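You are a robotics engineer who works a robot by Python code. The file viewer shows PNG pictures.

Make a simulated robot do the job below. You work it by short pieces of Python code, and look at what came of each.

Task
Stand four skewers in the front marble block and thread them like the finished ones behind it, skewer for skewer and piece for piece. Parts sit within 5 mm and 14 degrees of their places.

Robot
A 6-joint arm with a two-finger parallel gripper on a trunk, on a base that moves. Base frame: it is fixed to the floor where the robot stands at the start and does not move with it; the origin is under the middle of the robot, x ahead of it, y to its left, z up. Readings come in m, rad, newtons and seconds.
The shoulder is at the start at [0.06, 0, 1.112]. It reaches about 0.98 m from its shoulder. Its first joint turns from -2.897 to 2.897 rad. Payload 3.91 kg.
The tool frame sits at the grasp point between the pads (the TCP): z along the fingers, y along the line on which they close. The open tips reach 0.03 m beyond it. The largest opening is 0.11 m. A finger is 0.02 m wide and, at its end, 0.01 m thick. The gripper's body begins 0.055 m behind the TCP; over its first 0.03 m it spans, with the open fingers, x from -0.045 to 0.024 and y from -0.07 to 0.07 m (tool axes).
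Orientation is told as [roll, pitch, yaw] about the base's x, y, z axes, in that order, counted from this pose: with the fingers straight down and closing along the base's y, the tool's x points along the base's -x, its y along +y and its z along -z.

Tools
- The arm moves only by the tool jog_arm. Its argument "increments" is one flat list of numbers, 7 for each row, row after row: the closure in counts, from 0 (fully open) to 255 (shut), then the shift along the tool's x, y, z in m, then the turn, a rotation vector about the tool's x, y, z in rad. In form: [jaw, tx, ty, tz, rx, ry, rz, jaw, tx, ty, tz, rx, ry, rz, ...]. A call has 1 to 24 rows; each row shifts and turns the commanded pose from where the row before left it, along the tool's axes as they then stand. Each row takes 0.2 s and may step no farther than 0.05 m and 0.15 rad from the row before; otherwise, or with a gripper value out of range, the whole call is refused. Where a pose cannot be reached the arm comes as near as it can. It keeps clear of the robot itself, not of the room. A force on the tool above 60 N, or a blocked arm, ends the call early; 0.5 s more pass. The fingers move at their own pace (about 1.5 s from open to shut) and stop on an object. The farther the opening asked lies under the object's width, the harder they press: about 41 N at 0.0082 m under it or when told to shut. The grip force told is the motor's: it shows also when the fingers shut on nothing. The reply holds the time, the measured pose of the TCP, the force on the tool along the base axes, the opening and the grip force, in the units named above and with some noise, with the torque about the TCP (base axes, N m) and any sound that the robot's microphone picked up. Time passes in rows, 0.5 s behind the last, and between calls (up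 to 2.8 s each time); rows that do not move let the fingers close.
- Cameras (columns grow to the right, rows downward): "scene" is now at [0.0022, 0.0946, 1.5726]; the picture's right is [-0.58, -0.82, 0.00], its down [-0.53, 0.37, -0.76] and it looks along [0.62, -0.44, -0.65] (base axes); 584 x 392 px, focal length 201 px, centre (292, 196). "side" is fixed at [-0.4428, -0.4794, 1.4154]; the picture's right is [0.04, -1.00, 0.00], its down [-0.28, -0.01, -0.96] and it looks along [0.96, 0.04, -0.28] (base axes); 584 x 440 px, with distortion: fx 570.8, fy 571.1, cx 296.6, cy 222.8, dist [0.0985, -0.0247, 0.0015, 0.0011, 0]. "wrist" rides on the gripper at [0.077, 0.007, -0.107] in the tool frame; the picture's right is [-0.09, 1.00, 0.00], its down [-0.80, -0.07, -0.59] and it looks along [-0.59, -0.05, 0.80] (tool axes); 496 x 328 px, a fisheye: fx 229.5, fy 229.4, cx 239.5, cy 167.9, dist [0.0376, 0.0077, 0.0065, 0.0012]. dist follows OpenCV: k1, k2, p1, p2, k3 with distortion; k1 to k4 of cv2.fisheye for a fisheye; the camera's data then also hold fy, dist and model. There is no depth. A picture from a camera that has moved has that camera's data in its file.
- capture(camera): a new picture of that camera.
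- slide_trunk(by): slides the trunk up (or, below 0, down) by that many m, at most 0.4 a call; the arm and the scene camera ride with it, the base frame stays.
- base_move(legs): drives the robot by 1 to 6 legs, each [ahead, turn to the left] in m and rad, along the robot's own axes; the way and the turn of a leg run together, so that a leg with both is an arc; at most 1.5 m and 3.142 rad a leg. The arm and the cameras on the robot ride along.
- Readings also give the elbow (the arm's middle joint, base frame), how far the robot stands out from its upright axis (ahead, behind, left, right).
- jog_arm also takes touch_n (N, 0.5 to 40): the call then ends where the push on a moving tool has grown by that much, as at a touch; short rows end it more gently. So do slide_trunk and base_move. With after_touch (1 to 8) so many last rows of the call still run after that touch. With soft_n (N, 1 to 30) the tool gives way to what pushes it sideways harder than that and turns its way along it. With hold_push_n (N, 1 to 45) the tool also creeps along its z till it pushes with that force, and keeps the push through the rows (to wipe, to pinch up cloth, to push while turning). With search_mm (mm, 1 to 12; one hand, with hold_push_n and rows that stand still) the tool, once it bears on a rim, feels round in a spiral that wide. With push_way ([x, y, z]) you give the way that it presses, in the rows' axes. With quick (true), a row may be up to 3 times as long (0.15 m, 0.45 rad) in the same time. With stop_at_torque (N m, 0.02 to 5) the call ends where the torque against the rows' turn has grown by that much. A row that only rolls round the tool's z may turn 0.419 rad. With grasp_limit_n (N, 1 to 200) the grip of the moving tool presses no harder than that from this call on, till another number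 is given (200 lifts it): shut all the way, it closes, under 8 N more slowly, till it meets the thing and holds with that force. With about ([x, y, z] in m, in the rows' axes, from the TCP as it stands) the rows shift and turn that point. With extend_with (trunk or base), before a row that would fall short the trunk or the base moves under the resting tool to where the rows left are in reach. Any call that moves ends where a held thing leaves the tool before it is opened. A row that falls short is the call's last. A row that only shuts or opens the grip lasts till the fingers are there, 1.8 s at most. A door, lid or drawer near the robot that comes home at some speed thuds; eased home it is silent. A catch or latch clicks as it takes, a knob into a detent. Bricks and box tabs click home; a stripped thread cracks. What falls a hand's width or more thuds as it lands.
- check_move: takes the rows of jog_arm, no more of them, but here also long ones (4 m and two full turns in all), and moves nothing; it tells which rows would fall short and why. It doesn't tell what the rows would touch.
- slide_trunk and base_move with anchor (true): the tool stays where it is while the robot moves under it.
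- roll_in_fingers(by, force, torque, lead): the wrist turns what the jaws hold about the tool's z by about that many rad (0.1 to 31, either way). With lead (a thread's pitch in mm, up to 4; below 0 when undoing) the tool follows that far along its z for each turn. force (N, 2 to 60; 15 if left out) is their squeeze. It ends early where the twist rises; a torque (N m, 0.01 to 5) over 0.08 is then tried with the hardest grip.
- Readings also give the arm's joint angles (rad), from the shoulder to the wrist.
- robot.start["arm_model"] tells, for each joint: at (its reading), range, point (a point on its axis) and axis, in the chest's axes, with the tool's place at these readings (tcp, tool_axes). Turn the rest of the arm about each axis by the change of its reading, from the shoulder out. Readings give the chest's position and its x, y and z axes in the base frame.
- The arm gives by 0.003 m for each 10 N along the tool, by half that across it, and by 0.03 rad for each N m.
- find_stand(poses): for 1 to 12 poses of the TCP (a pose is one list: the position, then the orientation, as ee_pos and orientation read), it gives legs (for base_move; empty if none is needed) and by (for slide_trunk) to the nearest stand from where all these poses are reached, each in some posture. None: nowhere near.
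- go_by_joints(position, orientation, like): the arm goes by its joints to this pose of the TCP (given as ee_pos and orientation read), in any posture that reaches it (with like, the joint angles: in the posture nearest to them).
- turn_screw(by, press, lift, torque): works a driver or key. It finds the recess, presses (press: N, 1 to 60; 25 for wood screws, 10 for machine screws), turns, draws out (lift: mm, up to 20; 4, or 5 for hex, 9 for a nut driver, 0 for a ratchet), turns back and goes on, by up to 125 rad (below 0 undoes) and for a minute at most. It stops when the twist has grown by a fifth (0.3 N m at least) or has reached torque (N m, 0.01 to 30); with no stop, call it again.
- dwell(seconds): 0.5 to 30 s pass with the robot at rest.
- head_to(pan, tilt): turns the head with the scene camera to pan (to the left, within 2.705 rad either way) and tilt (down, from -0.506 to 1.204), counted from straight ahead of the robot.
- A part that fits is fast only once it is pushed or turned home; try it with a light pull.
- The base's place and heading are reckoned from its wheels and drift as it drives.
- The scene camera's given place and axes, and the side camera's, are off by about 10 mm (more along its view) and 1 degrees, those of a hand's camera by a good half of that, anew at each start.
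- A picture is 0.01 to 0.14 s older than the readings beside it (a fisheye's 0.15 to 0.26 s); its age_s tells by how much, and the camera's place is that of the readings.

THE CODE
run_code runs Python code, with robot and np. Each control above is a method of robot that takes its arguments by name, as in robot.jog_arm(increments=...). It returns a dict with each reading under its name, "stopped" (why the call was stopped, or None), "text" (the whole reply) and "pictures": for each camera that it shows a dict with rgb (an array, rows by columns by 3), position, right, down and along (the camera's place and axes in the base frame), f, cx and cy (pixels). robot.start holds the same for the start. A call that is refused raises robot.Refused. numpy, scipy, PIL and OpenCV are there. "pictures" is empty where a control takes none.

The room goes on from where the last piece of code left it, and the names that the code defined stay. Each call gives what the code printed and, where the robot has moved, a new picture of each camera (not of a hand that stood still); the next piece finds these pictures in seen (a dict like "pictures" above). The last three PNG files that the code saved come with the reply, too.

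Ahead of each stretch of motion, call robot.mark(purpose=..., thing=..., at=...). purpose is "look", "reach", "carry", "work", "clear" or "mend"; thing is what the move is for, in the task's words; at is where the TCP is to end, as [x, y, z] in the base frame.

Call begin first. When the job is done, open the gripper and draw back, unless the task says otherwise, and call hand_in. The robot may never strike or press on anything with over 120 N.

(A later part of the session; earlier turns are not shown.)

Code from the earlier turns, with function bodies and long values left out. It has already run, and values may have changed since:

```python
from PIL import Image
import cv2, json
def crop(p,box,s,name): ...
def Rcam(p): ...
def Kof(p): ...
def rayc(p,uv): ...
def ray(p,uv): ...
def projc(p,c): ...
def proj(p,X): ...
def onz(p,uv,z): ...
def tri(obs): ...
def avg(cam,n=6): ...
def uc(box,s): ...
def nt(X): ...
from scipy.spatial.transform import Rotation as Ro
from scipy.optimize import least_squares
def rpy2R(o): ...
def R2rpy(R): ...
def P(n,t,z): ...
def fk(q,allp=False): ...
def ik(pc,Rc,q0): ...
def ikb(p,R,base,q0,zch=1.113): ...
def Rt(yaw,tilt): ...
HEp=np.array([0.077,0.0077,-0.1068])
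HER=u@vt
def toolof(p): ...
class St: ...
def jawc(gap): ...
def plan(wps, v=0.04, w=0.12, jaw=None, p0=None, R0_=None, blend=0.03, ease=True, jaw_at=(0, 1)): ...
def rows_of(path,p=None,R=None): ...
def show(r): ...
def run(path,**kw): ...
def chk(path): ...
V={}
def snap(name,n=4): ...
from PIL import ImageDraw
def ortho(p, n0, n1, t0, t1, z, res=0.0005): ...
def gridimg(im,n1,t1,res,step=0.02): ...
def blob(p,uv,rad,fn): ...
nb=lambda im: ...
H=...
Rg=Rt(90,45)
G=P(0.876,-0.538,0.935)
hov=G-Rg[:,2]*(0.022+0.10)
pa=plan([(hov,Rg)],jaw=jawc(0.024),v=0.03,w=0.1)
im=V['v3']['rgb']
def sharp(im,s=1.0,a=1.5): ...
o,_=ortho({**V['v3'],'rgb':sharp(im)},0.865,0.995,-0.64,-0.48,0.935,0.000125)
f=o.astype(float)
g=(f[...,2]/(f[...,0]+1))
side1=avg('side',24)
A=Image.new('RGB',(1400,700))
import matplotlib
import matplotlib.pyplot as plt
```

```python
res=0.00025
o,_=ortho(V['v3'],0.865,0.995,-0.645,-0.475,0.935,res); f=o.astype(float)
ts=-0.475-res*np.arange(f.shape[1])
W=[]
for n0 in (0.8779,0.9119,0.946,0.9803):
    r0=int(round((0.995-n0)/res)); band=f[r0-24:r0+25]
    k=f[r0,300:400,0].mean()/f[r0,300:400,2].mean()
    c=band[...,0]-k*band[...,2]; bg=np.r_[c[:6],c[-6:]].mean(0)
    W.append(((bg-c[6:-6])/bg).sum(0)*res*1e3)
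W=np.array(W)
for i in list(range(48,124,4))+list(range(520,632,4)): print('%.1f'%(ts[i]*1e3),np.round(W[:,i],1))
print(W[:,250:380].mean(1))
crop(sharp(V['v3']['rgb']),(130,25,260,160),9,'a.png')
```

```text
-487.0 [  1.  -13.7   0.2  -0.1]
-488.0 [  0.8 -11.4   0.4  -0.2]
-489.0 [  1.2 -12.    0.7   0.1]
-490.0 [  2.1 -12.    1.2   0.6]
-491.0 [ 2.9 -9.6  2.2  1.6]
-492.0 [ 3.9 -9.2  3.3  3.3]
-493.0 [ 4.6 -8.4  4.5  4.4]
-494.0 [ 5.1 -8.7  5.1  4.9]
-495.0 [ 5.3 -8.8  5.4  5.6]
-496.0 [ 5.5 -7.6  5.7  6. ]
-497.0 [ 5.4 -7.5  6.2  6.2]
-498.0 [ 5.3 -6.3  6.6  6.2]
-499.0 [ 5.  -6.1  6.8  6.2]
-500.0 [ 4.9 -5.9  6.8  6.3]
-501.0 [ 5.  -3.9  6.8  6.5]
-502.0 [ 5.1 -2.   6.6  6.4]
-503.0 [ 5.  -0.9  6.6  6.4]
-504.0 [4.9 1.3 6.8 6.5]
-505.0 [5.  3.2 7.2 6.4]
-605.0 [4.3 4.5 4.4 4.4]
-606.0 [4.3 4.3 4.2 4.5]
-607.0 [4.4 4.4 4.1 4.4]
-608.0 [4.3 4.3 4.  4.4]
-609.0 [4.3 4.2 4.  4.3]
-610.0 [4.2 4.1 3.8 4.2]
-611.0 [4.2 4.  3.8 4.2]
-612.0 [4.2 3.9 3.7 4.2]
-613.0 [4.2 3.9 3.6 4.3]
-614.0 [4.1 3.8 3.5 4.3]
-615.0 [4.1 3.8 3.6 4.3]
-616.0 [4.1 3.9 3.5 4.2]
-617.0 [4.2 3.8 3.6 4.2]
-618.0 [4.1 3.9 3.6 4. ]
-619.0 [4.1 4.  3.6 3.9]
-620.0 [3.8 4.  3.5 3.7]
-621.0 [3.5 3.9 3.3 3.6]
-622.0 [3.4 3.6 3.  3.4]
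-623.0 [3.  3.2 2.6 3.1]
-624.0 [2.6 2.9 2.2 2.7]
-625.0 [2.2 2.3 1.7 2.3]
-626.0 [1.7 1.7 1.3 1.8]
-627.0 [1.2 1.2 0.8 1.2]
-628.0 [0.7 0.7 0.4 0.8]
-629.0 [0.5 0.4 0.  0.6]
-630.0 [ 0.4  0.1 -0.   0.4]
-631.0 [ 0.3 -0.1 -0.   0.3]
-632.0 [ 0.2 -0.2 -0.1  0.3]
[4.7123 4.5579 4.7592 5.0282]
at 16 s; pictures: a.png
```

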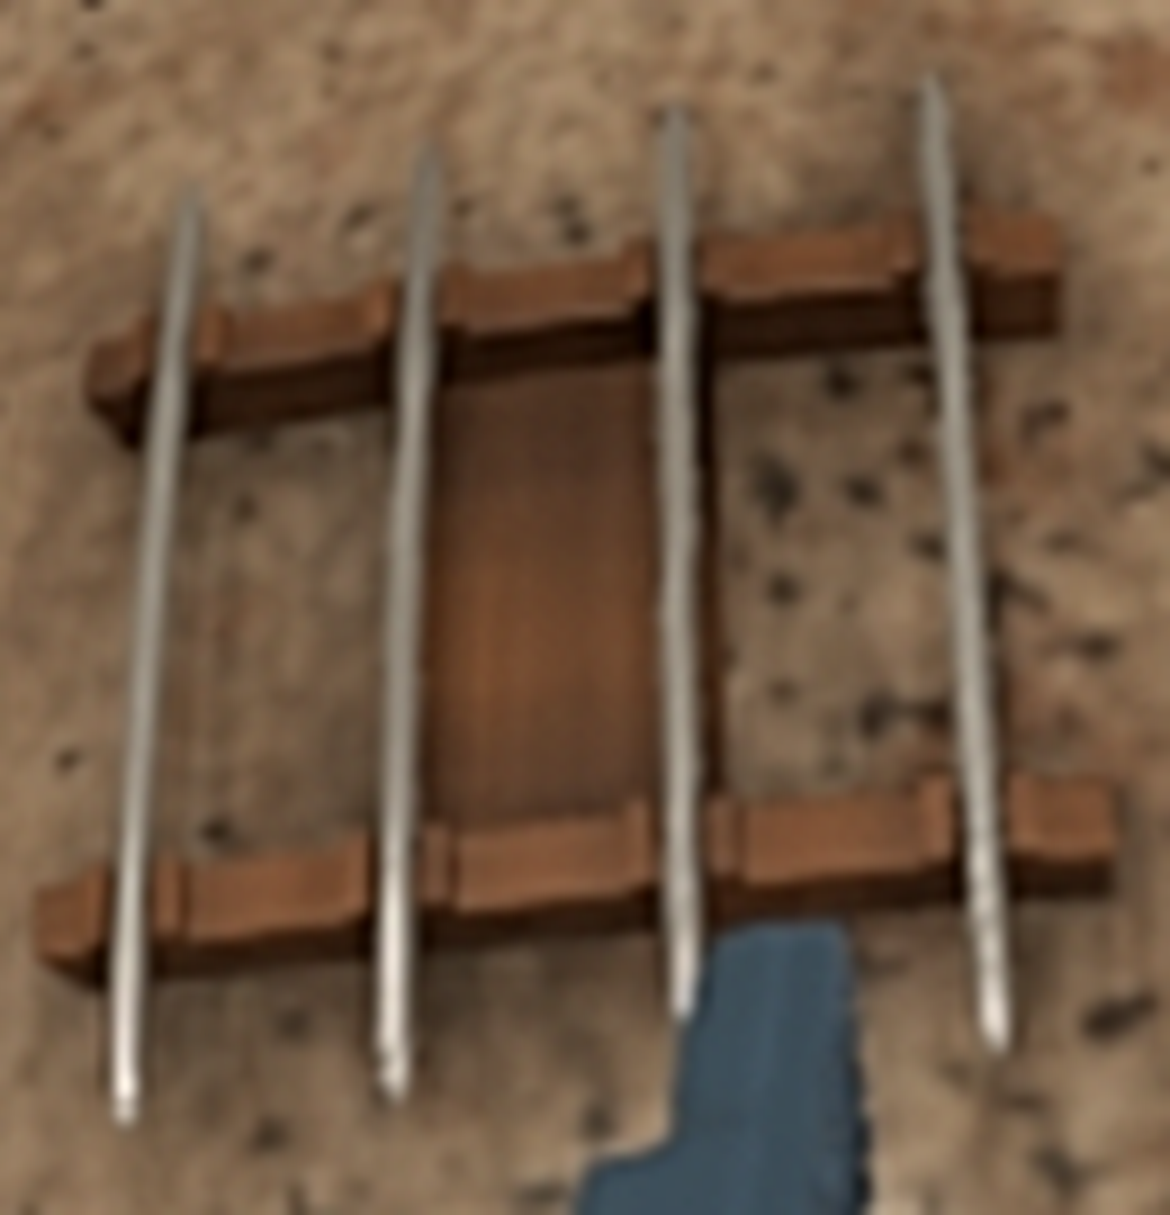

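```python
lin=((V['v3']['rgb'].astype(np.float32)/255)**2.2)
o,_=ortho({**V['v3'],'rgb':lin},0.865,0.995,-0.645,-0.475,0.935,res); f=o.astype(float)
W=[]
for n0 in (0.8779,0.946,0.9803):
    r0=int(round((0.995-n0)/res)); band=f[r0-24:r0+25]
    k=1.10
    c=band[...,0]-k*band[...,2]; bg=np.r_[c[:6],c[-6:]].mean(0)
    W.append(((bg-c[6:-6])/bg).sum(0)*res*1e3)
    print([ (round(f[r0,i,0],3),round(f[r0,i,0]/f[r0,i,2],2)) for i in (70,80,100,120,200,300,400,550)])
W=np.array(W)
for i in list(range(48,124,4))+list(range(560,632,4)): print('%.1f'%(ts[i]*1e3),np.round(W[:,i],1))
print(W[:,250:380].mean(1))
A=Image.new('RGB',(1200,800))
for i,(u,v) in enumerate([(143.5,143),(173.5,140),(240,135)]):
    A.paste(Image.fromarray(V['v3']['rgb']).crop((int(u)-8,v-8,int(u)+8,v+8)).resize((400,400),Image.NEAREST),(400*i,0))
for i,(u,v) in enumerate([(151,50),(177,46),(233,38)]):
    A.paste(Image.fromarray(V['v3']['rgb']).crop((int(u)-8,v-8,int(u)+8,v+8)).resize((400,400),Image.NEAREST),(400*i,400))
A.save('a.png')
Image.fromarray(side1['rgb']).crop((450,276,530,320)).resize((1280,704),Image.NEAREST).save('b.png')
```

```text
[(np.float64(0.457), np.float64(1.45)), (np.float64(0.571), np.float64(1.35)), (np.float64(0.385), np.float64(1.43)), (np.float64(0.34), np.float64(1.42)), (np.float64(0.337), np.float64(1.44)), (np.float64(0.304), np.float64(1.49)), (np.float64(0.254), np.float64(1.51)), (np.float64(0.227), np.float64(1.64))]
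[(np.float64(0.348), np.float64(1.55)), (np.float64(0.456), np.float64(1.41)), (np.float64(0.472), np.float64(1.35)), (np.float64(0.482), np.float64(1.32)), (np.float64(0.298), np.float64(1.48)), (np.float64(0.247), np.float64(1.62)), (np.float64(0.234), np.float64(1.52)), (np.float64(0.196), np.float64(1.81))]
[(np.float64(0.399), np.float64(1.61)), (np.float64(0.571), np.float64(1.38)), (np.float64(0.503), np.float64(1.35)), (np.float64(0.454), np.float64(1.38)), (np.float64(0.333), np.float64(1.49)), (np.float64(0.289), np.float64(1.57)), (np.float64(0.257), np.float64(1.55)), (np.float64(0.216), np.float64(1.73))]
-487.0 [2.3 0.4 0.1]
-488.0 [1.8 0.6 0.1]
-489.0 [1.5 1.  0.3]
-490.0 [1.3 1.4 0.4]
-491.0 [1.1 1.3 0.4]
-492.0 [1.2 1.2 0.4]
-493.0 [1.  0.7 0.6]
-494.0 [0.9 0.2 0.7]
-495.0 [0.9 0.6 0.4]
-496.0 [0.9 0.5 0.3]
-497.0 [ 0.9 -0.4  0.4]
-498.0 [ 0.7 -1.4  0.5]
-499.0 [ 0.5 -2.2  0.6]
-500.0 [ 0.5 -2.5  0.7]
-501.0 [ 0.2 -2.6  0.8]
-502.0 [-0.2 -3.3  0.5]
-503.0 [-0.5 -3.7  0.3]
-504.0 [-0.9 -3.6  0.3]
-505.0 [-0.9 -3.4  0.1]
-615.0 [1.5 1.3 2.5]
-616.0 [1.7 1.7 2.6]
-617.0 [1.7 2.1 2.6]
-618.0 [1.7 2.3 2.6]
-619.0 [1.9 2.4 2.7]
-620.0 [2.1 2.4 2.7]
-621.0 [2.2 2.4 2.6]
-622.0 [2.2 2.4 2.4]
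-623.0 [1.9 2.2 2.2]
-624.0 [1.6 2.  1.9]
-625.0 [1.4 1.8 1.7]
-626.0 [1.2 1.6 1.4]
-627.0 [1.1 1.4 1.1]
-628.0 [0.9 1.2 0.7]
-629.0 [0.7 0.9 0.2]
-630.0 [ 0.6  0.8 -0.2]
-631.0 [ 0.5  0.5 -0.5]
-632.0 [ 0.5  0.3 -0.5]
[1.6756 0.6182 1.3941]
at 16 s; pictures: a.png, b.png
```

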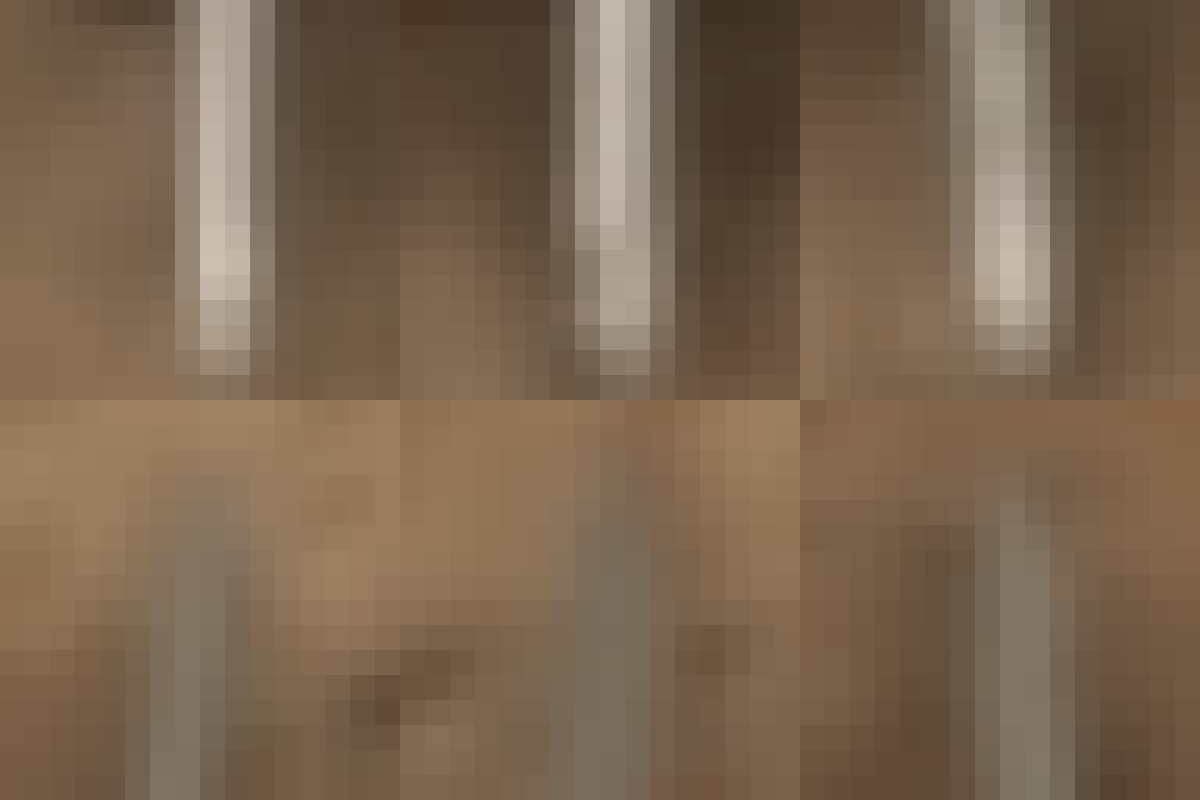

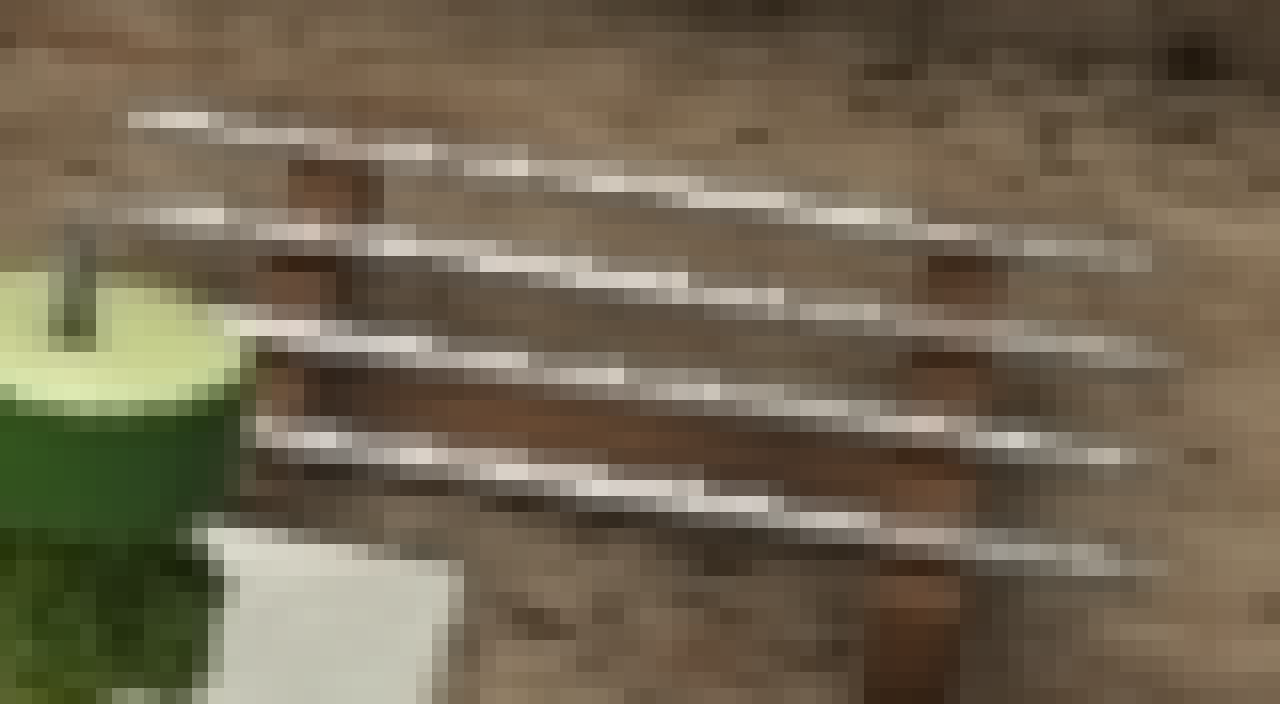

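```python
CAL={'x':np.zeros(6),'zc':0.91}
def calcam(p,x=None,dp=None):
    x=CAL['x'] if x is None else x
    q=dict(p); R=Rcam(p); pos=p['position']
    if dp is not None:
        tp,tR=toolof(p); D=Ro.from_rotvec(dp[3:]).as_matrix(); pos=tp+dp[:3]+D@(pos-tp); R=D@R
    pos=pos+R@(HER.T@x[:3]); R=R@Ro.from_rotvec(x[3:6]).as_matrix()
    q['position']=pos; q['right'],q['down'],q['along']=R.T; return q
def cmask(p):
    im=cv2.GaussianBlur(p['rgb'].astype(np.float32),(0,0),2.5); R,G,B=im[...,0],im[...,1],im[...,2]
    m=(R/(B+1)>1.3)&(R/(G+1)>1.12)&(R/(G+1)<1.5)&(R>50)&(G/(B+1)<1.5)
    m[205:]=False
    return cv2.morphologyEx(m.astype(np.uint8),cv2.MORPH_CLOSE,np.ones((3,3)))
OR=dict(n0=0.48,n1=1.07,t0=-0.70,t1=0.3,res=0.001)
EXC=[(0.60,0.70,-0.58,-0.28),(0.74,0.835,-0.565,-0.275),(0.85,1.0,-0.635,-0.48),(0.865,1.09,-0.46,-0.19),(0.68,1.2,-0.10,0.5),(0.48,0.65,0.04,0.2)]
def orth(p):
    z=CAL['zc']; o,uv=ortho(p,OR['n0'],OR['n1'],OR['t0'],OR['t1'],z,OR['res'])
    m=cv2.remap(cmask(p),uv[...,0],uv[...,1],cv2.INTER_NEAREST)>0
    m&=(uv[...,0]>4)&(uv[...,0]<491)&(uv[...,1]>3)
    N=OR['n1']-OR['res']*np.arange(o.shape[0]); T=OR['t1']-OR['res']*np.arange(o.shape[1])
    for a,b,c,d in EXC: m[np.ix_((N>a)&(N<b),(T>c)&(T<d))]=False
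    g=np.log(o[...,1].astype(np.float32)+10); g=cv2.GaussianBlur(g,(0,0),1.2)-cv2.GaussianBlur(g,(0,0),6)
    return g,m,uv
def matchviews(keys,DP={},h=14,sr=9,step=16):
    O={k:orth(calcam(V[k],dp=DP.get(k))) for k in keys}; tr=[]
    Hh,Ww=O[keys[0]][0].shape; e=h+sr+1
    for y in range(e,Hh-e,step):
        for x in range(e,Ww-e,step):
            vs=[k for k in keys if O[k][1][y-h:y+h+1,x-h:x+h+1].mean()>0.97]
            if len(vs)<2: continue
            sc={k:abs(np.linalg.det(np.array([O[k][2][y+1,x]-O[k][2][y,x],O[k][2][y,x+1]-O[k][2][y,x]]))) for k in vs}
            ref=max(vs,key=lambda k:sc[k]); T=O[ref][0][y-h:y+h+1,x-h:x+h+1]
            if T.std()<0.02: continue
            ob={ref:O[ref][2][y,x].astype(float)}
            for k in vs:
                if k==ref or sc[k]<0.09: continue
                c=cv2.matchTemplate(O[k][0][y-h-sr:y+h+sr+1,x-h-sr:x+h+sr+1],T,cv2.TM_CCOEFF_NORMED)
                j,i=np.unravel_index(c.argmax(),c.shape)
                if c[j,i]<0.75 or min(i,j)==0 or max(i,j)==2*sr: continue
                dx=0.5*(c[j,i-1]-c[j,i+1])/(c[j,i-1]-2*c[j,i]+c[j,i+1]); dy=0.5*(c[j-1,i]-c[j+1,i])/(c[j-1,i]-2*c[j,i]+c[j+1,i])
                xx,yy=x+i-sr+dx,y+j-sr+dy
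                X=P(OR['n1']-yy*OR['res'],OR['t1']-xx*OR['res'],CAL['zc'])
                ob[k]=proj(calcam(V[k],dp=DP.get(k)),X)[0]
            if len(ob)>1: tr.append((ref,ob))
    return tr
def BA(keys,tr,pts=[],sp=0.0005,sr=0.0012,extra=None,verbose=True):
    pairs={}
    for ref,ob in tr:
        for k in ob:
            if k!=ref: pairs.setdefault((ref,k),[]).append(np.r_[ob[ref],ob[k]])
    pairs={k:np.array(v) for k,v in pairs.items()}
    if verbose: print({k:len(v) for k,v in pairs.items()})
    def f(x,det=False):
        C={k:calcam(V[k],x[:6],x[7+6*i:13+6*i]) for i,k in enumerate(keys)}; r=[]
        for (a,b),m in pairs.items():
            e=(proj(C[b],onz(C[a],m[:,:2],x[6]))-m[:,2:]).ravel()/0.3
            if det: print(a,b,'rms px',np.round(np.sqrt(np.median(e**2))*0.3*1.48,2),end='; ')
            r.append(np.sign(e)*np.sqrt(2*np.log1p(e**2/2)*1.0))
        for ob in pts:
            X,_=tri([(C[k],u) for k,u in ob.items()]); e=np.concatenate([proj(C[k],X)[0]-u for k,u in ob.items()])
            if det: print('\n',nt(X)[0],np.round(e,2),end='')
            r.append(e/0.2)
        r.append(x[:3]/0.006); r.append(x[3:6]/0.012)
        r.append((x[7:].reshape(-1,6)/np.r_[[sp]*3,[sr]*3]).ravel())
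        if extra: r.append(extra(x,det))
        return np.concatenate(r)
    x0=np.r_[CAL['x'],CAL['zc'],np.zeros(6*len(keys))]
    s=least_squares(f,x0,x_scale=0.001); x=s.x
    cov=np.linalg.inv(s.jac.T@s.jac); sd=np.sqrt(np.diag(cov))
    if verbose: f(x,True); print('\nHE',x[:7],'sd',sd[:7]); print(np.round(x[7:].reshape(-1,6)*1e3,1))
    return x
H['v3']={2:blob(V['v3'],(60+979/3.5-.5,613/3.5-.5),9,nb),3:blob(V['v3'],(60+949/3.5-.5,396/3.5-.5),9,nb)}
hp=[{k:H[k][i] for k in H if (k!='v3' or i>=2)} for i in range(4)]
keys=['v0','v1','v2','v3']; DP={}
for it in range(2):
    tr=matchviews(keys,DP); x=BA(keys,tr,hp); CAL['x']=x[:6]; CAL['zc']=x[6]; DP={k:x[7+6*i:13+6*i] for i,k in enumerate(keys)}
```

```text
{('v3', 'v2'): 97, ('v3', 'v1'): 123, ('v2', 'v1'): 97, ('v2', 'v0'): 88, ('v1', 'v0'): 42, ('v2', 'v3'): 1, ('v0', 'v2'): 12, ('v0', 'v1'): 2}
v3 v2 rms px 0.06; v3 v1 rms px 0.05; v2 v1 rms px 0.05; v2 v0 rms px 0.09; v1 v0 rms px 0.07; v2 v3 rms px 0.08; v0 v2 rms px 0.06; v0 v1 rms px 0.2; 
 [ 0.7923 -0.3255  0.937 ] [-0.02 -0.01  0.07 -0.08  0.04  0.04]
 [ 0.7918 -0.3874  0.9365] [-0.    0.02 -0.03  0.05 -0.03 -0.03]
 [ 0.791  -0.4491  0.9365] [-0.01  0.01  0.01  0.06 -0.01 -0.01  0.02 -0.07]
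 [ 0.7902 -0.5107  0.9368] [ 0.03 -0.01 -0.01 -0.02  0.06  0.02  0.06 -0.11]
HE [-0.0057 -0.0065  0.0086 -0.0056  0.0131  0.0016  0.9063] sd [0.0016 0.0017 0.003  0.0012 0.0011 0.0026 0.0032]
[[-0.1  0.1  0.6 -0.4  0.4  0.7]
 [-0.7  0.9 -0.6  1.5  0.6 -0.3]
 [ 0.6 -0.9 -0.4 -1.8  0.2 -0.6]
 [ 0.1 -0.1  0.4  1.  -0.3  0.1]]
{('v3', 'v1'): 125, ('v3', 'v2'): 97, ('v2', 'v1'): 91, ('v2', 'v0'): 90, ('v1', 'v0'): 53, ('v0', 'v2'): 15, ('v2', 'v3'): 1, ('v0', 'v1'): 2}
v3 v1 rms px 0.04; v3 v2 rms px 0.05; v2 v1 rms px 0.04; v2 v0 rms px 0.09; v1 v0 rms px 0.07; v0 v2 rms px 0.04; v2 v3 rms px 0.09; v0 v1 rms px 0.12; 
 [ 0.7923 -0.3254  0.9371] [-0.03 -0.    0.07 -0.07  0.03  0.03]
 [ 0.7918 -0.3872  0.9366] [-0.01  0.03 -0.03  0.05 -0.04 -0.04]
 [ 0.791  -0.4489  0.9366] [-0.01  0.01  0.01  0.06 -0.02 -0.01  0.01 -0.05]
 [ 0.7902 -0.5105  0.9369] [ 0.02 -0.01 -0.01 -0.03  0.06  0.02  0.06 -0.1 ]
HE [-0.0058 -0.0064  0.0086 -0.0056  0.0132  0.0016  0.9064] sd [0.0016 0.0018 0.003  0.0012 0.0011 0.0025 0.0031]
[[-0.   0.1  0.7 -0.3  0.5  0.5]
 [-0.7  0.8 -0.7  1.6  0.5 -0.3]
 [ 0.6 -0.9 -0.4 -1.7  0.2 -0.6]
 [ 0.1 -0.1  0.4  1.1 -0.3  0.1]]
at 16 s; pictures: none, as the robot has not moved
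```

```python
def toolcam(x=None):
    p=dict(V['v3']); p['position']=HEp.copy(); p['right'],p['down'],p['along']=HER.T; return calcam(p,x)
def zoom(p,c,hw,s,marks=[],lines=[],shp=True,gain=1.0):
    rgb=p['rgb'] if isinstance(p,dict) else p
    if shp: rgb=sharp(rgb,1.0,1.0)
    rgb=np.clip(rgb*gain,0,255).astype(np.uint8)
    hw=(hw,hw) if np.isscalar(hw) else hw
    u0,v0=int(round(c[0]-hw[0])),int(round(c[1]-hw[1]))
    I=Image.fromarray(rgb).crop((u0,v0,u0+2*hw[0],v0+2*hw[1])).resize((2*hw[0]*s,2*hw[1]*s),Image.BICUBIC); d=ImageDraw.Draw(I)
    T=lambda m:((m[0]-u0+.5)*s,(m[1]-v0+.5)*s)
    for m in marks:
        x,y=T(m); d.line([(x-6,y),(x+6,y)],fill=(255,0,255)); d.line([(x,y-6),(x,y+6)],fill=(255,0,255))
    for l in lines: d.line([T(m) for m in l],fill=(0,255,255))
    d.text((2,2),'%d,%d x%d'%(u0,v0,s),fill=(255,255,0))
    return I
def tile(ims,name,cols=None):
    cols=cols or len(ims); w=max(i.width for i in ims); h=max(i.height for i in ims)
    A=Image.new('RGB',(w*cols,h*((len(ims)+cols-1)//cols)))
    for k,i in enumerate(ims): A.paste(i,(w*(k%cols),h*(k//cols)))
    A.save(name)
def flines(tc,g,sg):
    y=sg*g/2; y2=sg*(g/2+0.01)
    L=[[(0.01,y,-0.03),(0.01,y,0.03),(-0.01,y,0.03),(-0.01,y,-0.03)],[(0.01,y,0.03),(0.01,y2,0.03),(0.01,y2,0.01)]]
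    return [proj(tc,np.concatenate([np.linspace(l[i],l[i+1],8) for i in range(len(l)-1)])) for l in L]
tc=toolcam()
op={'rgb':np.mean([V[k]['rgb'] for k in('v0','v1','v2')],0).astype(np.uint8)}
tile([zoom(V['v2'],(150,160),32,9,lines=flines(tc,0.11,-1),gain=1.6),zoom(V['v2'],(345,148),32,9,lines=flines(tc,0.11,1),gain=1.6),zoom(V['v3'],(212,152),32,9,lines=flines(tc,0.024,-1),gain=1.6),zoom(V['v3'],(278,149),32,9,lines=flines(tc,0.024,1),gain=1.6)],'a.png',2)
tile([zoom(V['v2'],(150,160),32,9,gain=1.6),zoom(V['v2'],(345,148),32,9,gain=1.6),zoom(V['v3'],(212,152),32,9,gain=1.6),zoom(V['v3'],(278,149),32,9,gain=1.6)],'b.png',2)
side3=avg('side',8); crop(side3,(360,160,480,290),9,'c.png')
```

```text
at 16 s; pictures: a.png, b.png, c.png
```

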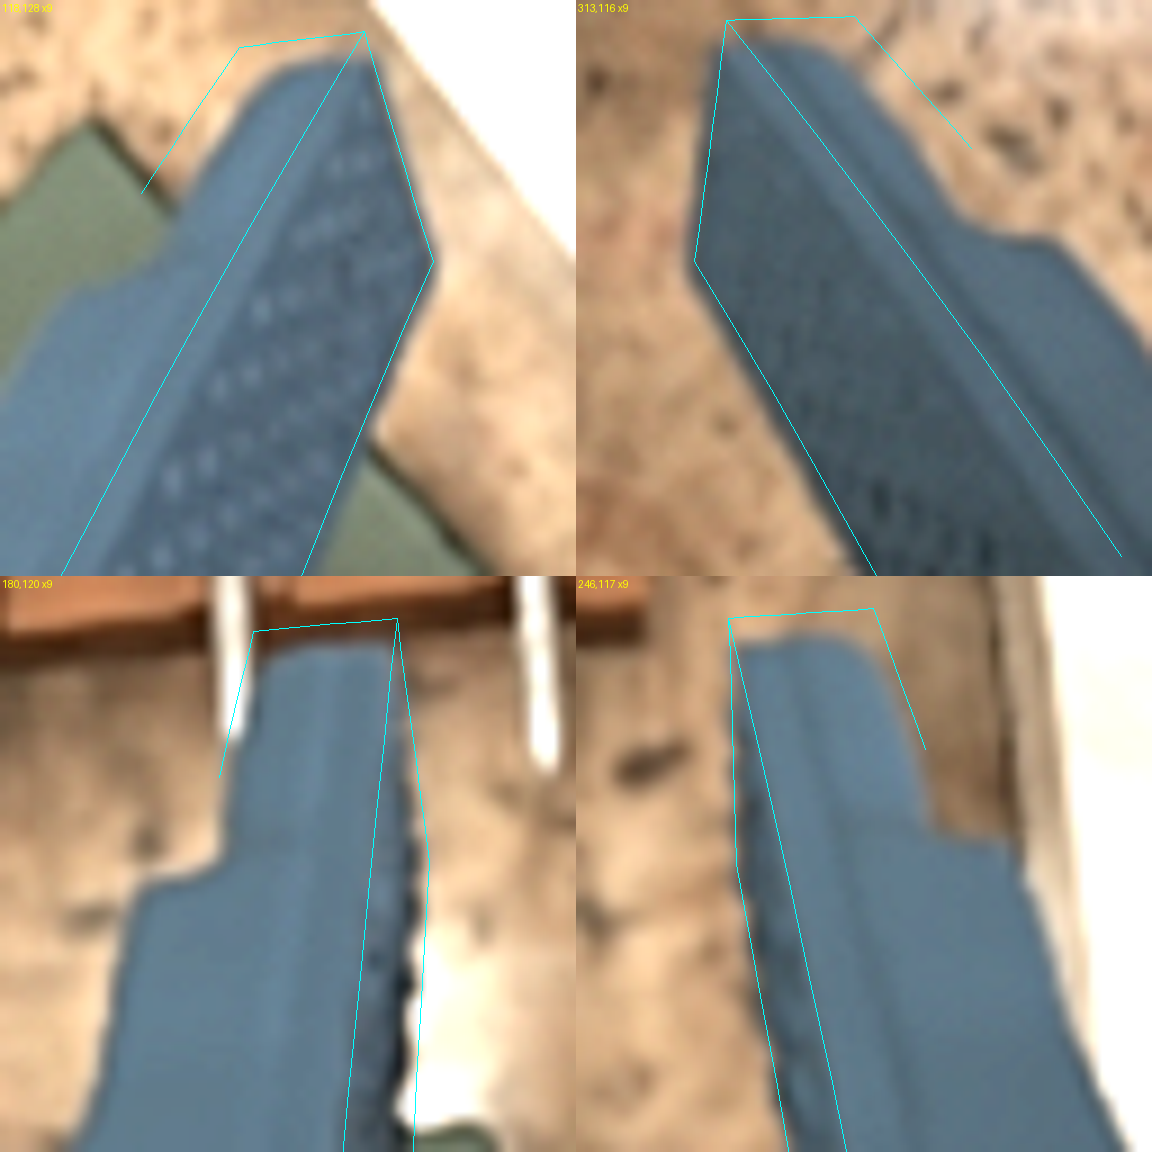

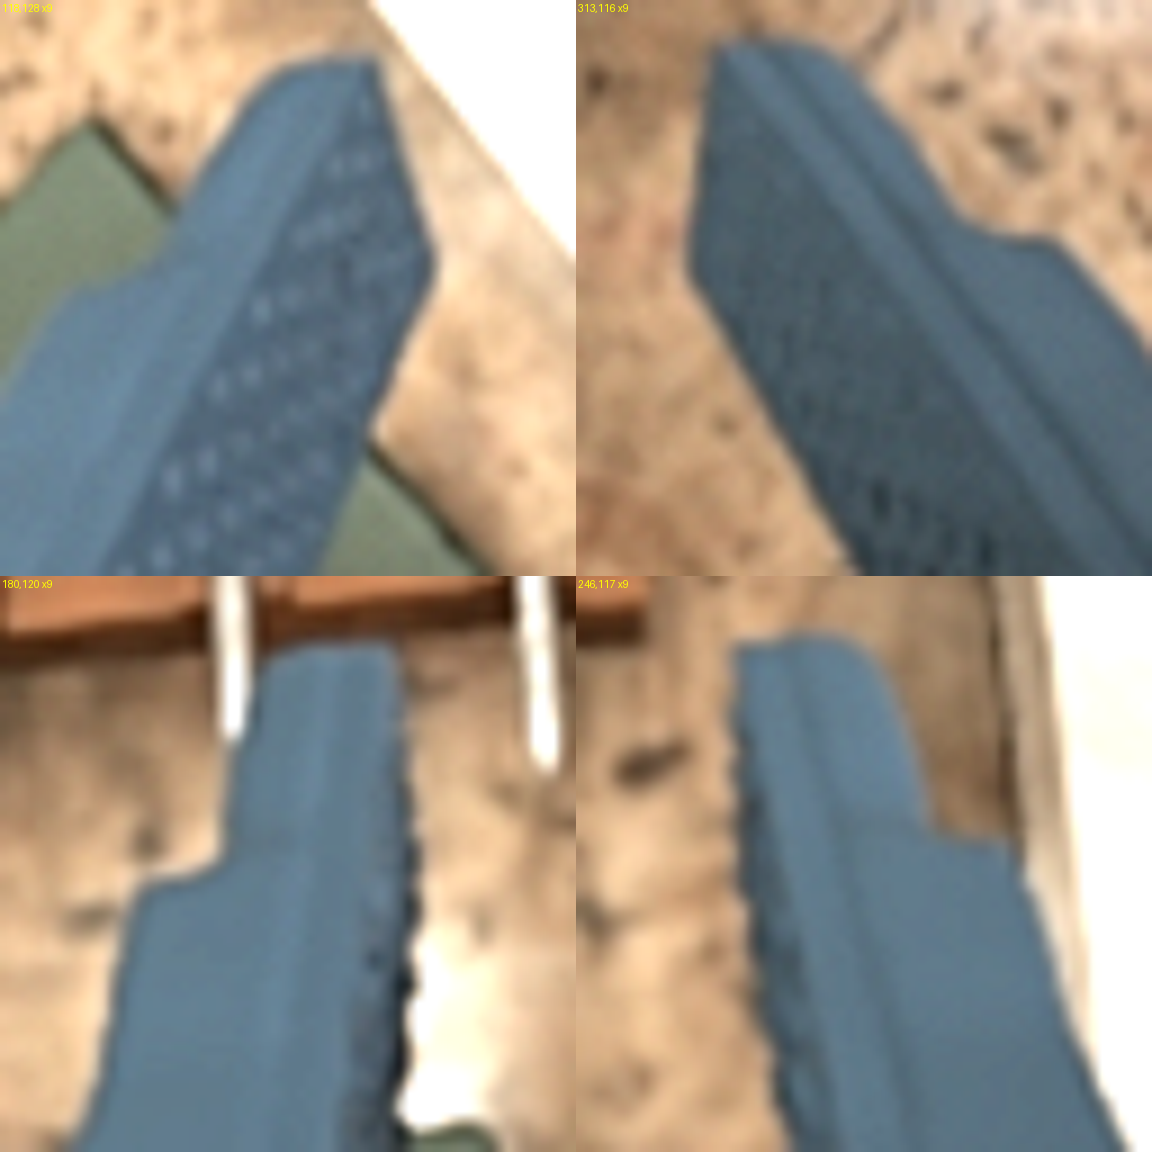

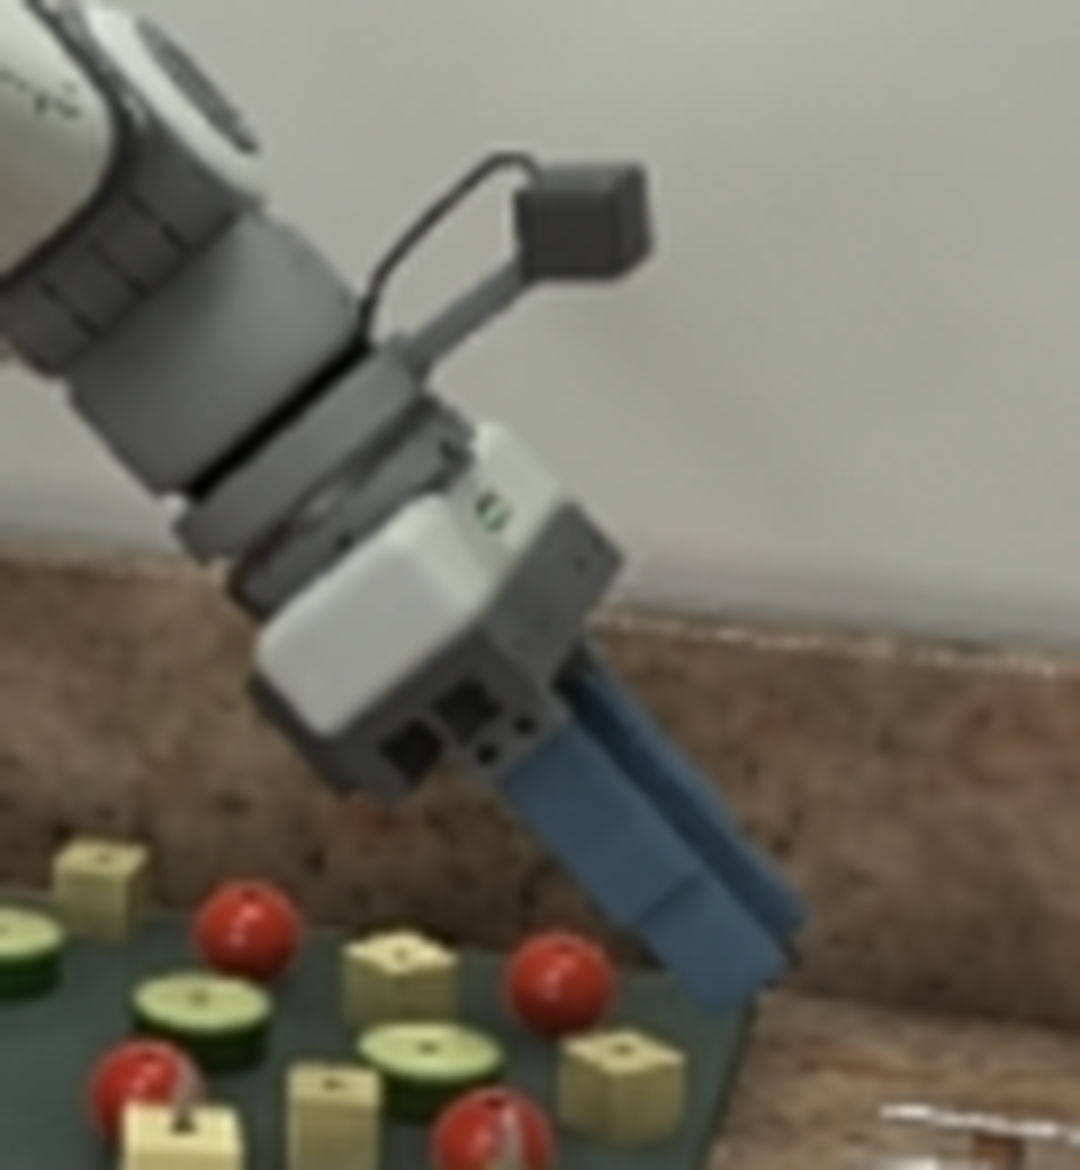

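```python
FO=[((1,-1,0.1099),(159.06,133.94)),((-1,-1,0.1099),(166.3,157.3)),((1,1,0.1099),(328.06,120.4)),((-1,1,0.1099),(324.9,145.5)),((1,-1,0.0241),(223.5,126.6)),((1,1,0.0241),(263.1,123.9))]
def fing(x,det=False):
    tc=toolcam(x[:6]); obs=np.array([o for _,o in FO])
    def g(y): return np.r_[((proj(tc,[(a*(0.01+y[0]),b*(gp/2+y[1]),0.03+y[2]) for (a,b,gp),_ in FO])-obs)/0.35).ravel(),y[0]/0.0007,y[1]/0.001,y[2]/0.0007]
    r0=g(np.zeros(3)); J=np.array([(g(np.eye(3)[i]*1e-4)-r0)/1e-4 for i in range(3)]).T
    y=-np.linalg.lstsq(J,r0,rcond=None)[0]
    if det: print('\nfinger',y,np.round(g(y)*0.35,2))
    return r0+J@y
def calib(keys,pts,verbose=True):
    global DP
    tr=matchviews(keys,DP); x=BA(keys,tr,pts,extra=fing,verbose=verbose); CAL['x']=x[:6]; CAL['zc']=x[6]; DP.update({k:x[7+6*i:13+6*i] for i,k in enumerate(keys)})
calib(keys,hp)
def C(k): return calcam(V[k],dp=DP.get(k))
tile([gridimg(ortho(C(k),0.85,1.0,-0.64,-0.47,0.93,0.0004)[0],1.0,-0.47,0.0004) for k in ('v1','v2','v3')]+[gridimg(ortho(C(k),0.85,1.0,-0.64,-0.47,0.93,0.0004)[0],1.0,-0.47,0.0004) for k in ('v0',)],'a.png',2)
tile([gridimg(ortho(C(k),0.6,1.12,-0.78,-0.5,CAL['zc'],0.0007)[0],1.12,-0.5,0.0007) for k in ('v1','v2','v3')],'b.png')
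```

```text
{('v3', 'v1'): 125, ('v3', 'v2'): 97, ('v2', 'v1'): 92, ('v2', 'v0'): 91, ('v1', 'v0'): 53, ('v0', 'v2'): 15, ('v0', 'v1'): 2}
v3 v1 rms px 0.04; v3 v2 rms px 0.05; v2 v1 rms px 0.04; v2 v0 rms px 0.08; v1 v0 rms px 0.07; v0 v2 rms px 0.05; v0 v1 rms px 0.16; 
 [ 0.7918 -0.3259  0.9387] [-0.03 -0.    0.07 -0.07  0.03  0.04]
 [ 0.7914 -0.3878  0.9383] [-0.    0.03 -0.03  0.06 -0.04 -0.04]
 [ 0.7906 -0.4496  0.9383] [-0.01  0.02 -0.    0.06 -0.02 -0.02  0.04 -0.06]
 [ 0.7899 -0.5113  0.9386] [ 0.01 -0.   -0.05 -0.03  0.07  0.    0.11 -0.1 ]
finger [-0.0005  0.0003 -0.    ] [ 0.   -0.53 -0.08 -0.05  0.2   0.11  0.06  0.03 -0.01  0.3  -0.28 -0.01 -0.23  0.11 -0.02]

HE [-0.0036 -0.0063  0.0072 -0.0066  0.0132  0.0005  0.9079] sd [0.0004 0.0002 0.0008 0.0011 0.0009 0.0012 0.0011]
[[ 0.2 -0.1  1.  -0.5  0.5  1.1]
 [-0.8  1.  -0.5  1.6  0.5 -0.2]
 [ 0.7 -0.7 -0.5 -1.7  0.3 -0.5]
 [-0.  -0.2  0.1  1.  -0.6  0. ]]
at 16 s; pictures: a.png, b.png
```

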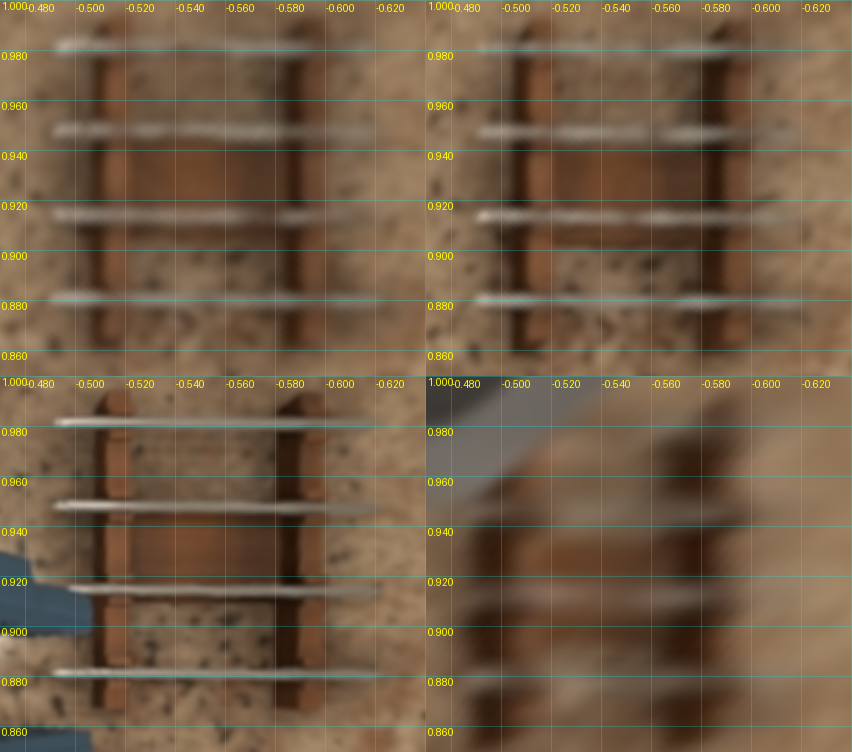

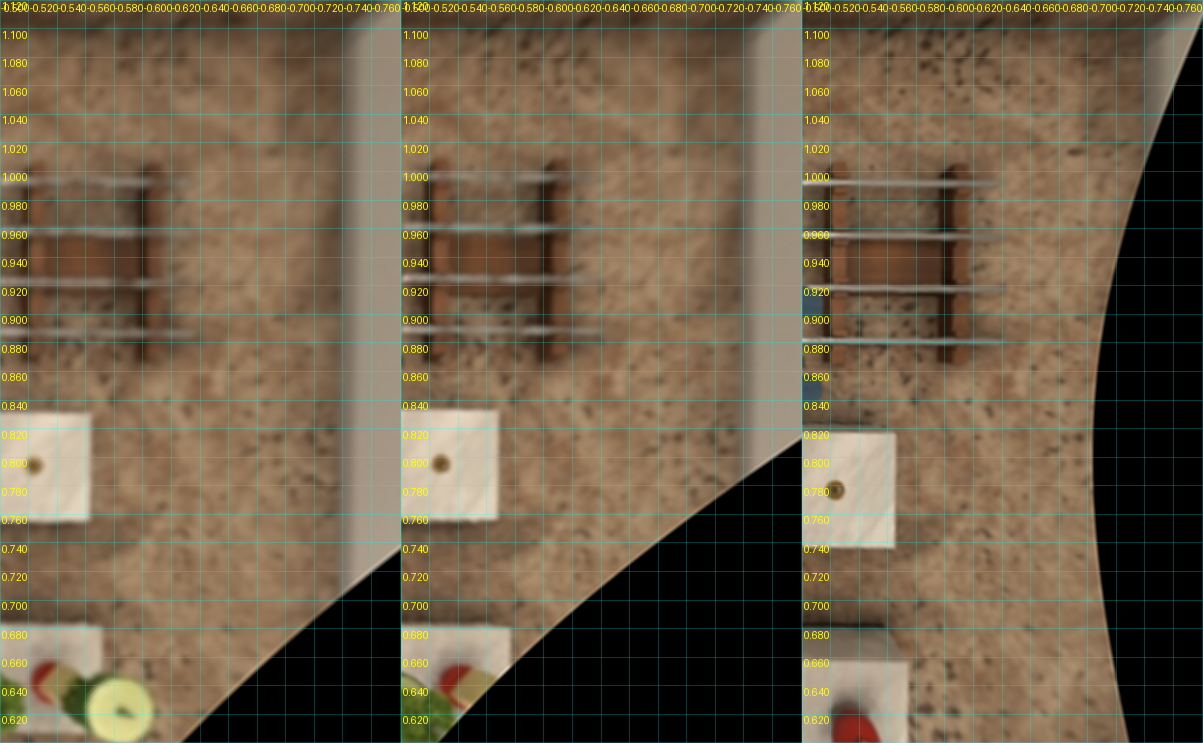

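```python
def skline(c,n0,z,tr=(-0.575,-0.495),res=0.0002):
    o,_=ortho(c,n0-0.007,n0+0.007,tr[0],tr[1],z,res); f=o.astype(float); g=f[...,2]/(f[...,0]+1)
    N=n0+0.007-res*np.arange(g.shape[0]); T=tr[1]-res*np.arange(g.shape[1])
    bg=np.maximum(g[:8].mean(0),g[-8:].mean(0)); w=np.clip(g-bg-0.3*(g.max(0)-bg),0,None)
    nn=(w*N[:,None]).sum(0)/(w.sum(0)+1e-9); ok=np.abs(nn-np.median(nn))<0.0015
    return np.polyfit(T[ok]+0.55,nn[ok],1)
for n0 in (0.881,0.9145,0.948,0.982):
    out=[]
    for k in ('v1','v2','v3'):
        out.append([skline(C(k),n0,z,(-0.61,-0.505))[1] for z in (0.926,0.93)])
    out=np.array(out); d=out[1]-out[2]; z=0.926-d[0]/(d[1]-d[0])*0.004
    d=out[0]-out[2]; z2=0.926-d[0]/(d[1]-d[0])*0.004
    print(n0,out.ravel(),z,z2,skline(C('v3'),n0,z,(-0.61,-0.505)))
tile([zoom(V['v1'],(210,18),18,14),zoom(V['v1'],(258,72),18,14),zoom(V['v2'],(266,43),18,14),zoom(V['v0'],(18,150),18,14),zoom(V['v0'],(35,148),18,14),zoom(V['v3'],(470,100),25,10)],'a.png',3)
```

```text
0.881 [0.8816 0.8803 0.8815 0.8797 0.8813 0.8812] 0.9265166664552742 0.9272843764898168 [0.0075 0.8812]
0.9145 [0.9153 0.9137 0.9154 0.9132 0.9152 0.9145] 0.9265149917114763 0.9265918676682174 [0.0092 0.9151]
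0.948 [0.9499 0.948  0.9494 0.9469 0.9494 0.948 ] 0.9260674501770462 0.9301768574809133 [0.0109 0.9493]
0.982 [0.9837 0.9815 0.9834 0.9804 0.9834 0.9814] 0.9259818409680456 0.9321457538476974 [0.0089 0.9834]
at 16 s; pictures: a.png
```

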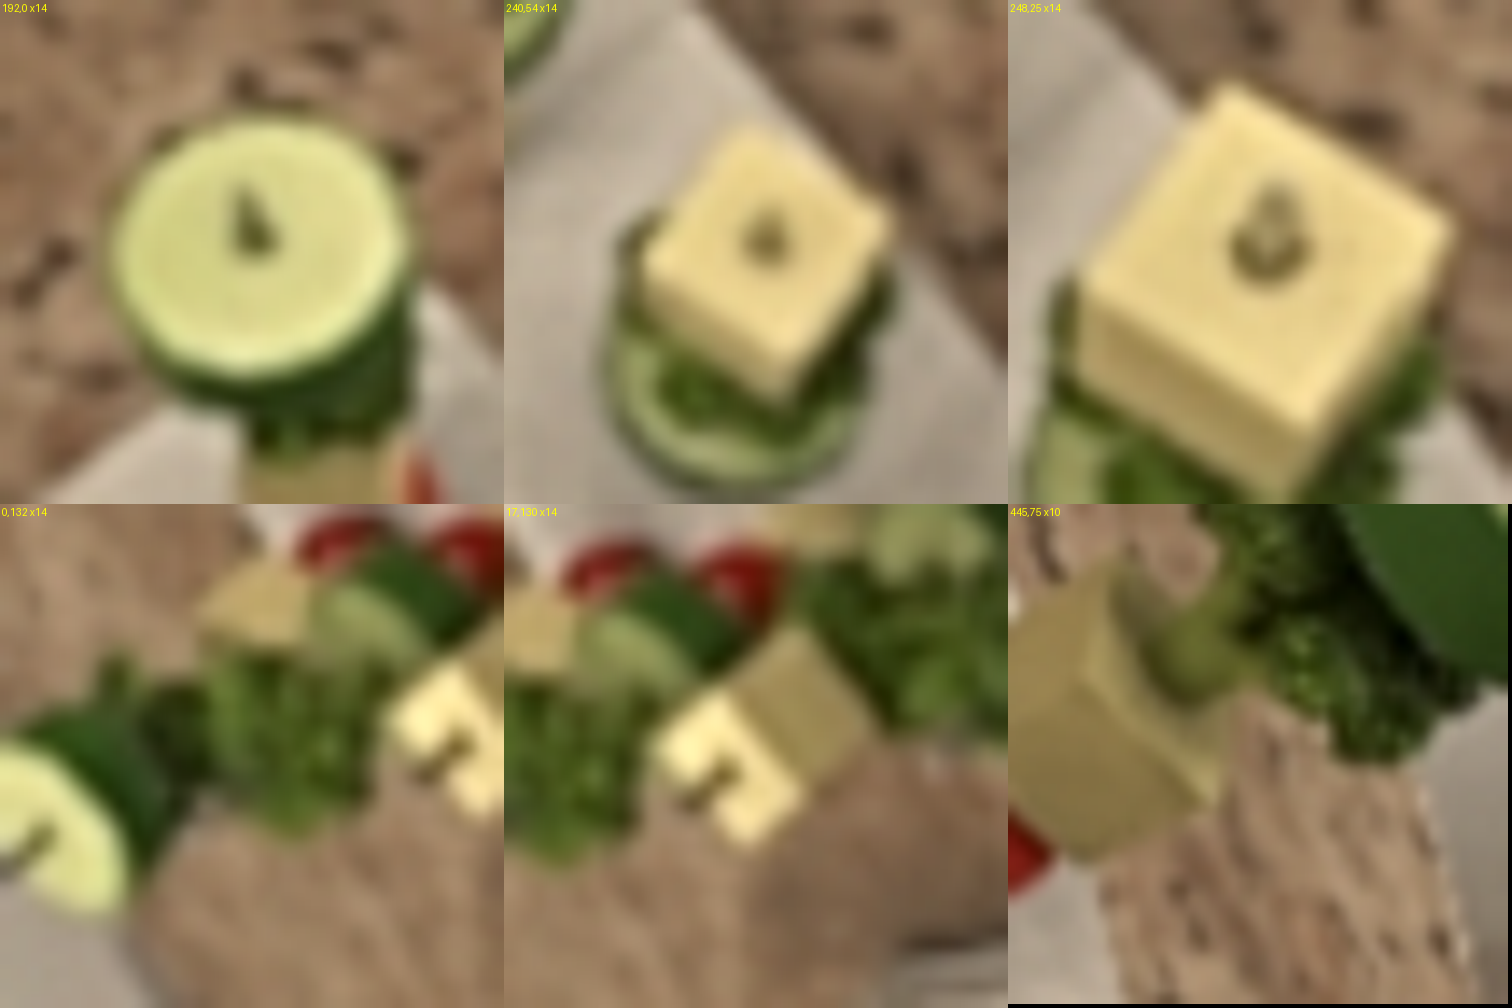

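```python
zb=0.9384
tile([gridimg(ortho(C(k),0.59,0.85,-0.58,-0.27,zb,0.0004)[0],0.85,-0.27,0.0004) for k in ('v1','v2')],'a.png')
Image.fromarray(sharp(side1['rgb'],0.8,0.5)).crop((310,245,490,385)).resize((1440,1120),Image.BICUBIC).save('b.png')
gridimg(ortho(C('v3'),0.865,0.995,-0.635,-0.475,0.9262,0.000125)[0],0.995,-0.475,0.000125,0.01).save('c.png')
```

```text
at 16 s; pictures: a.png, b.png, c.png
```

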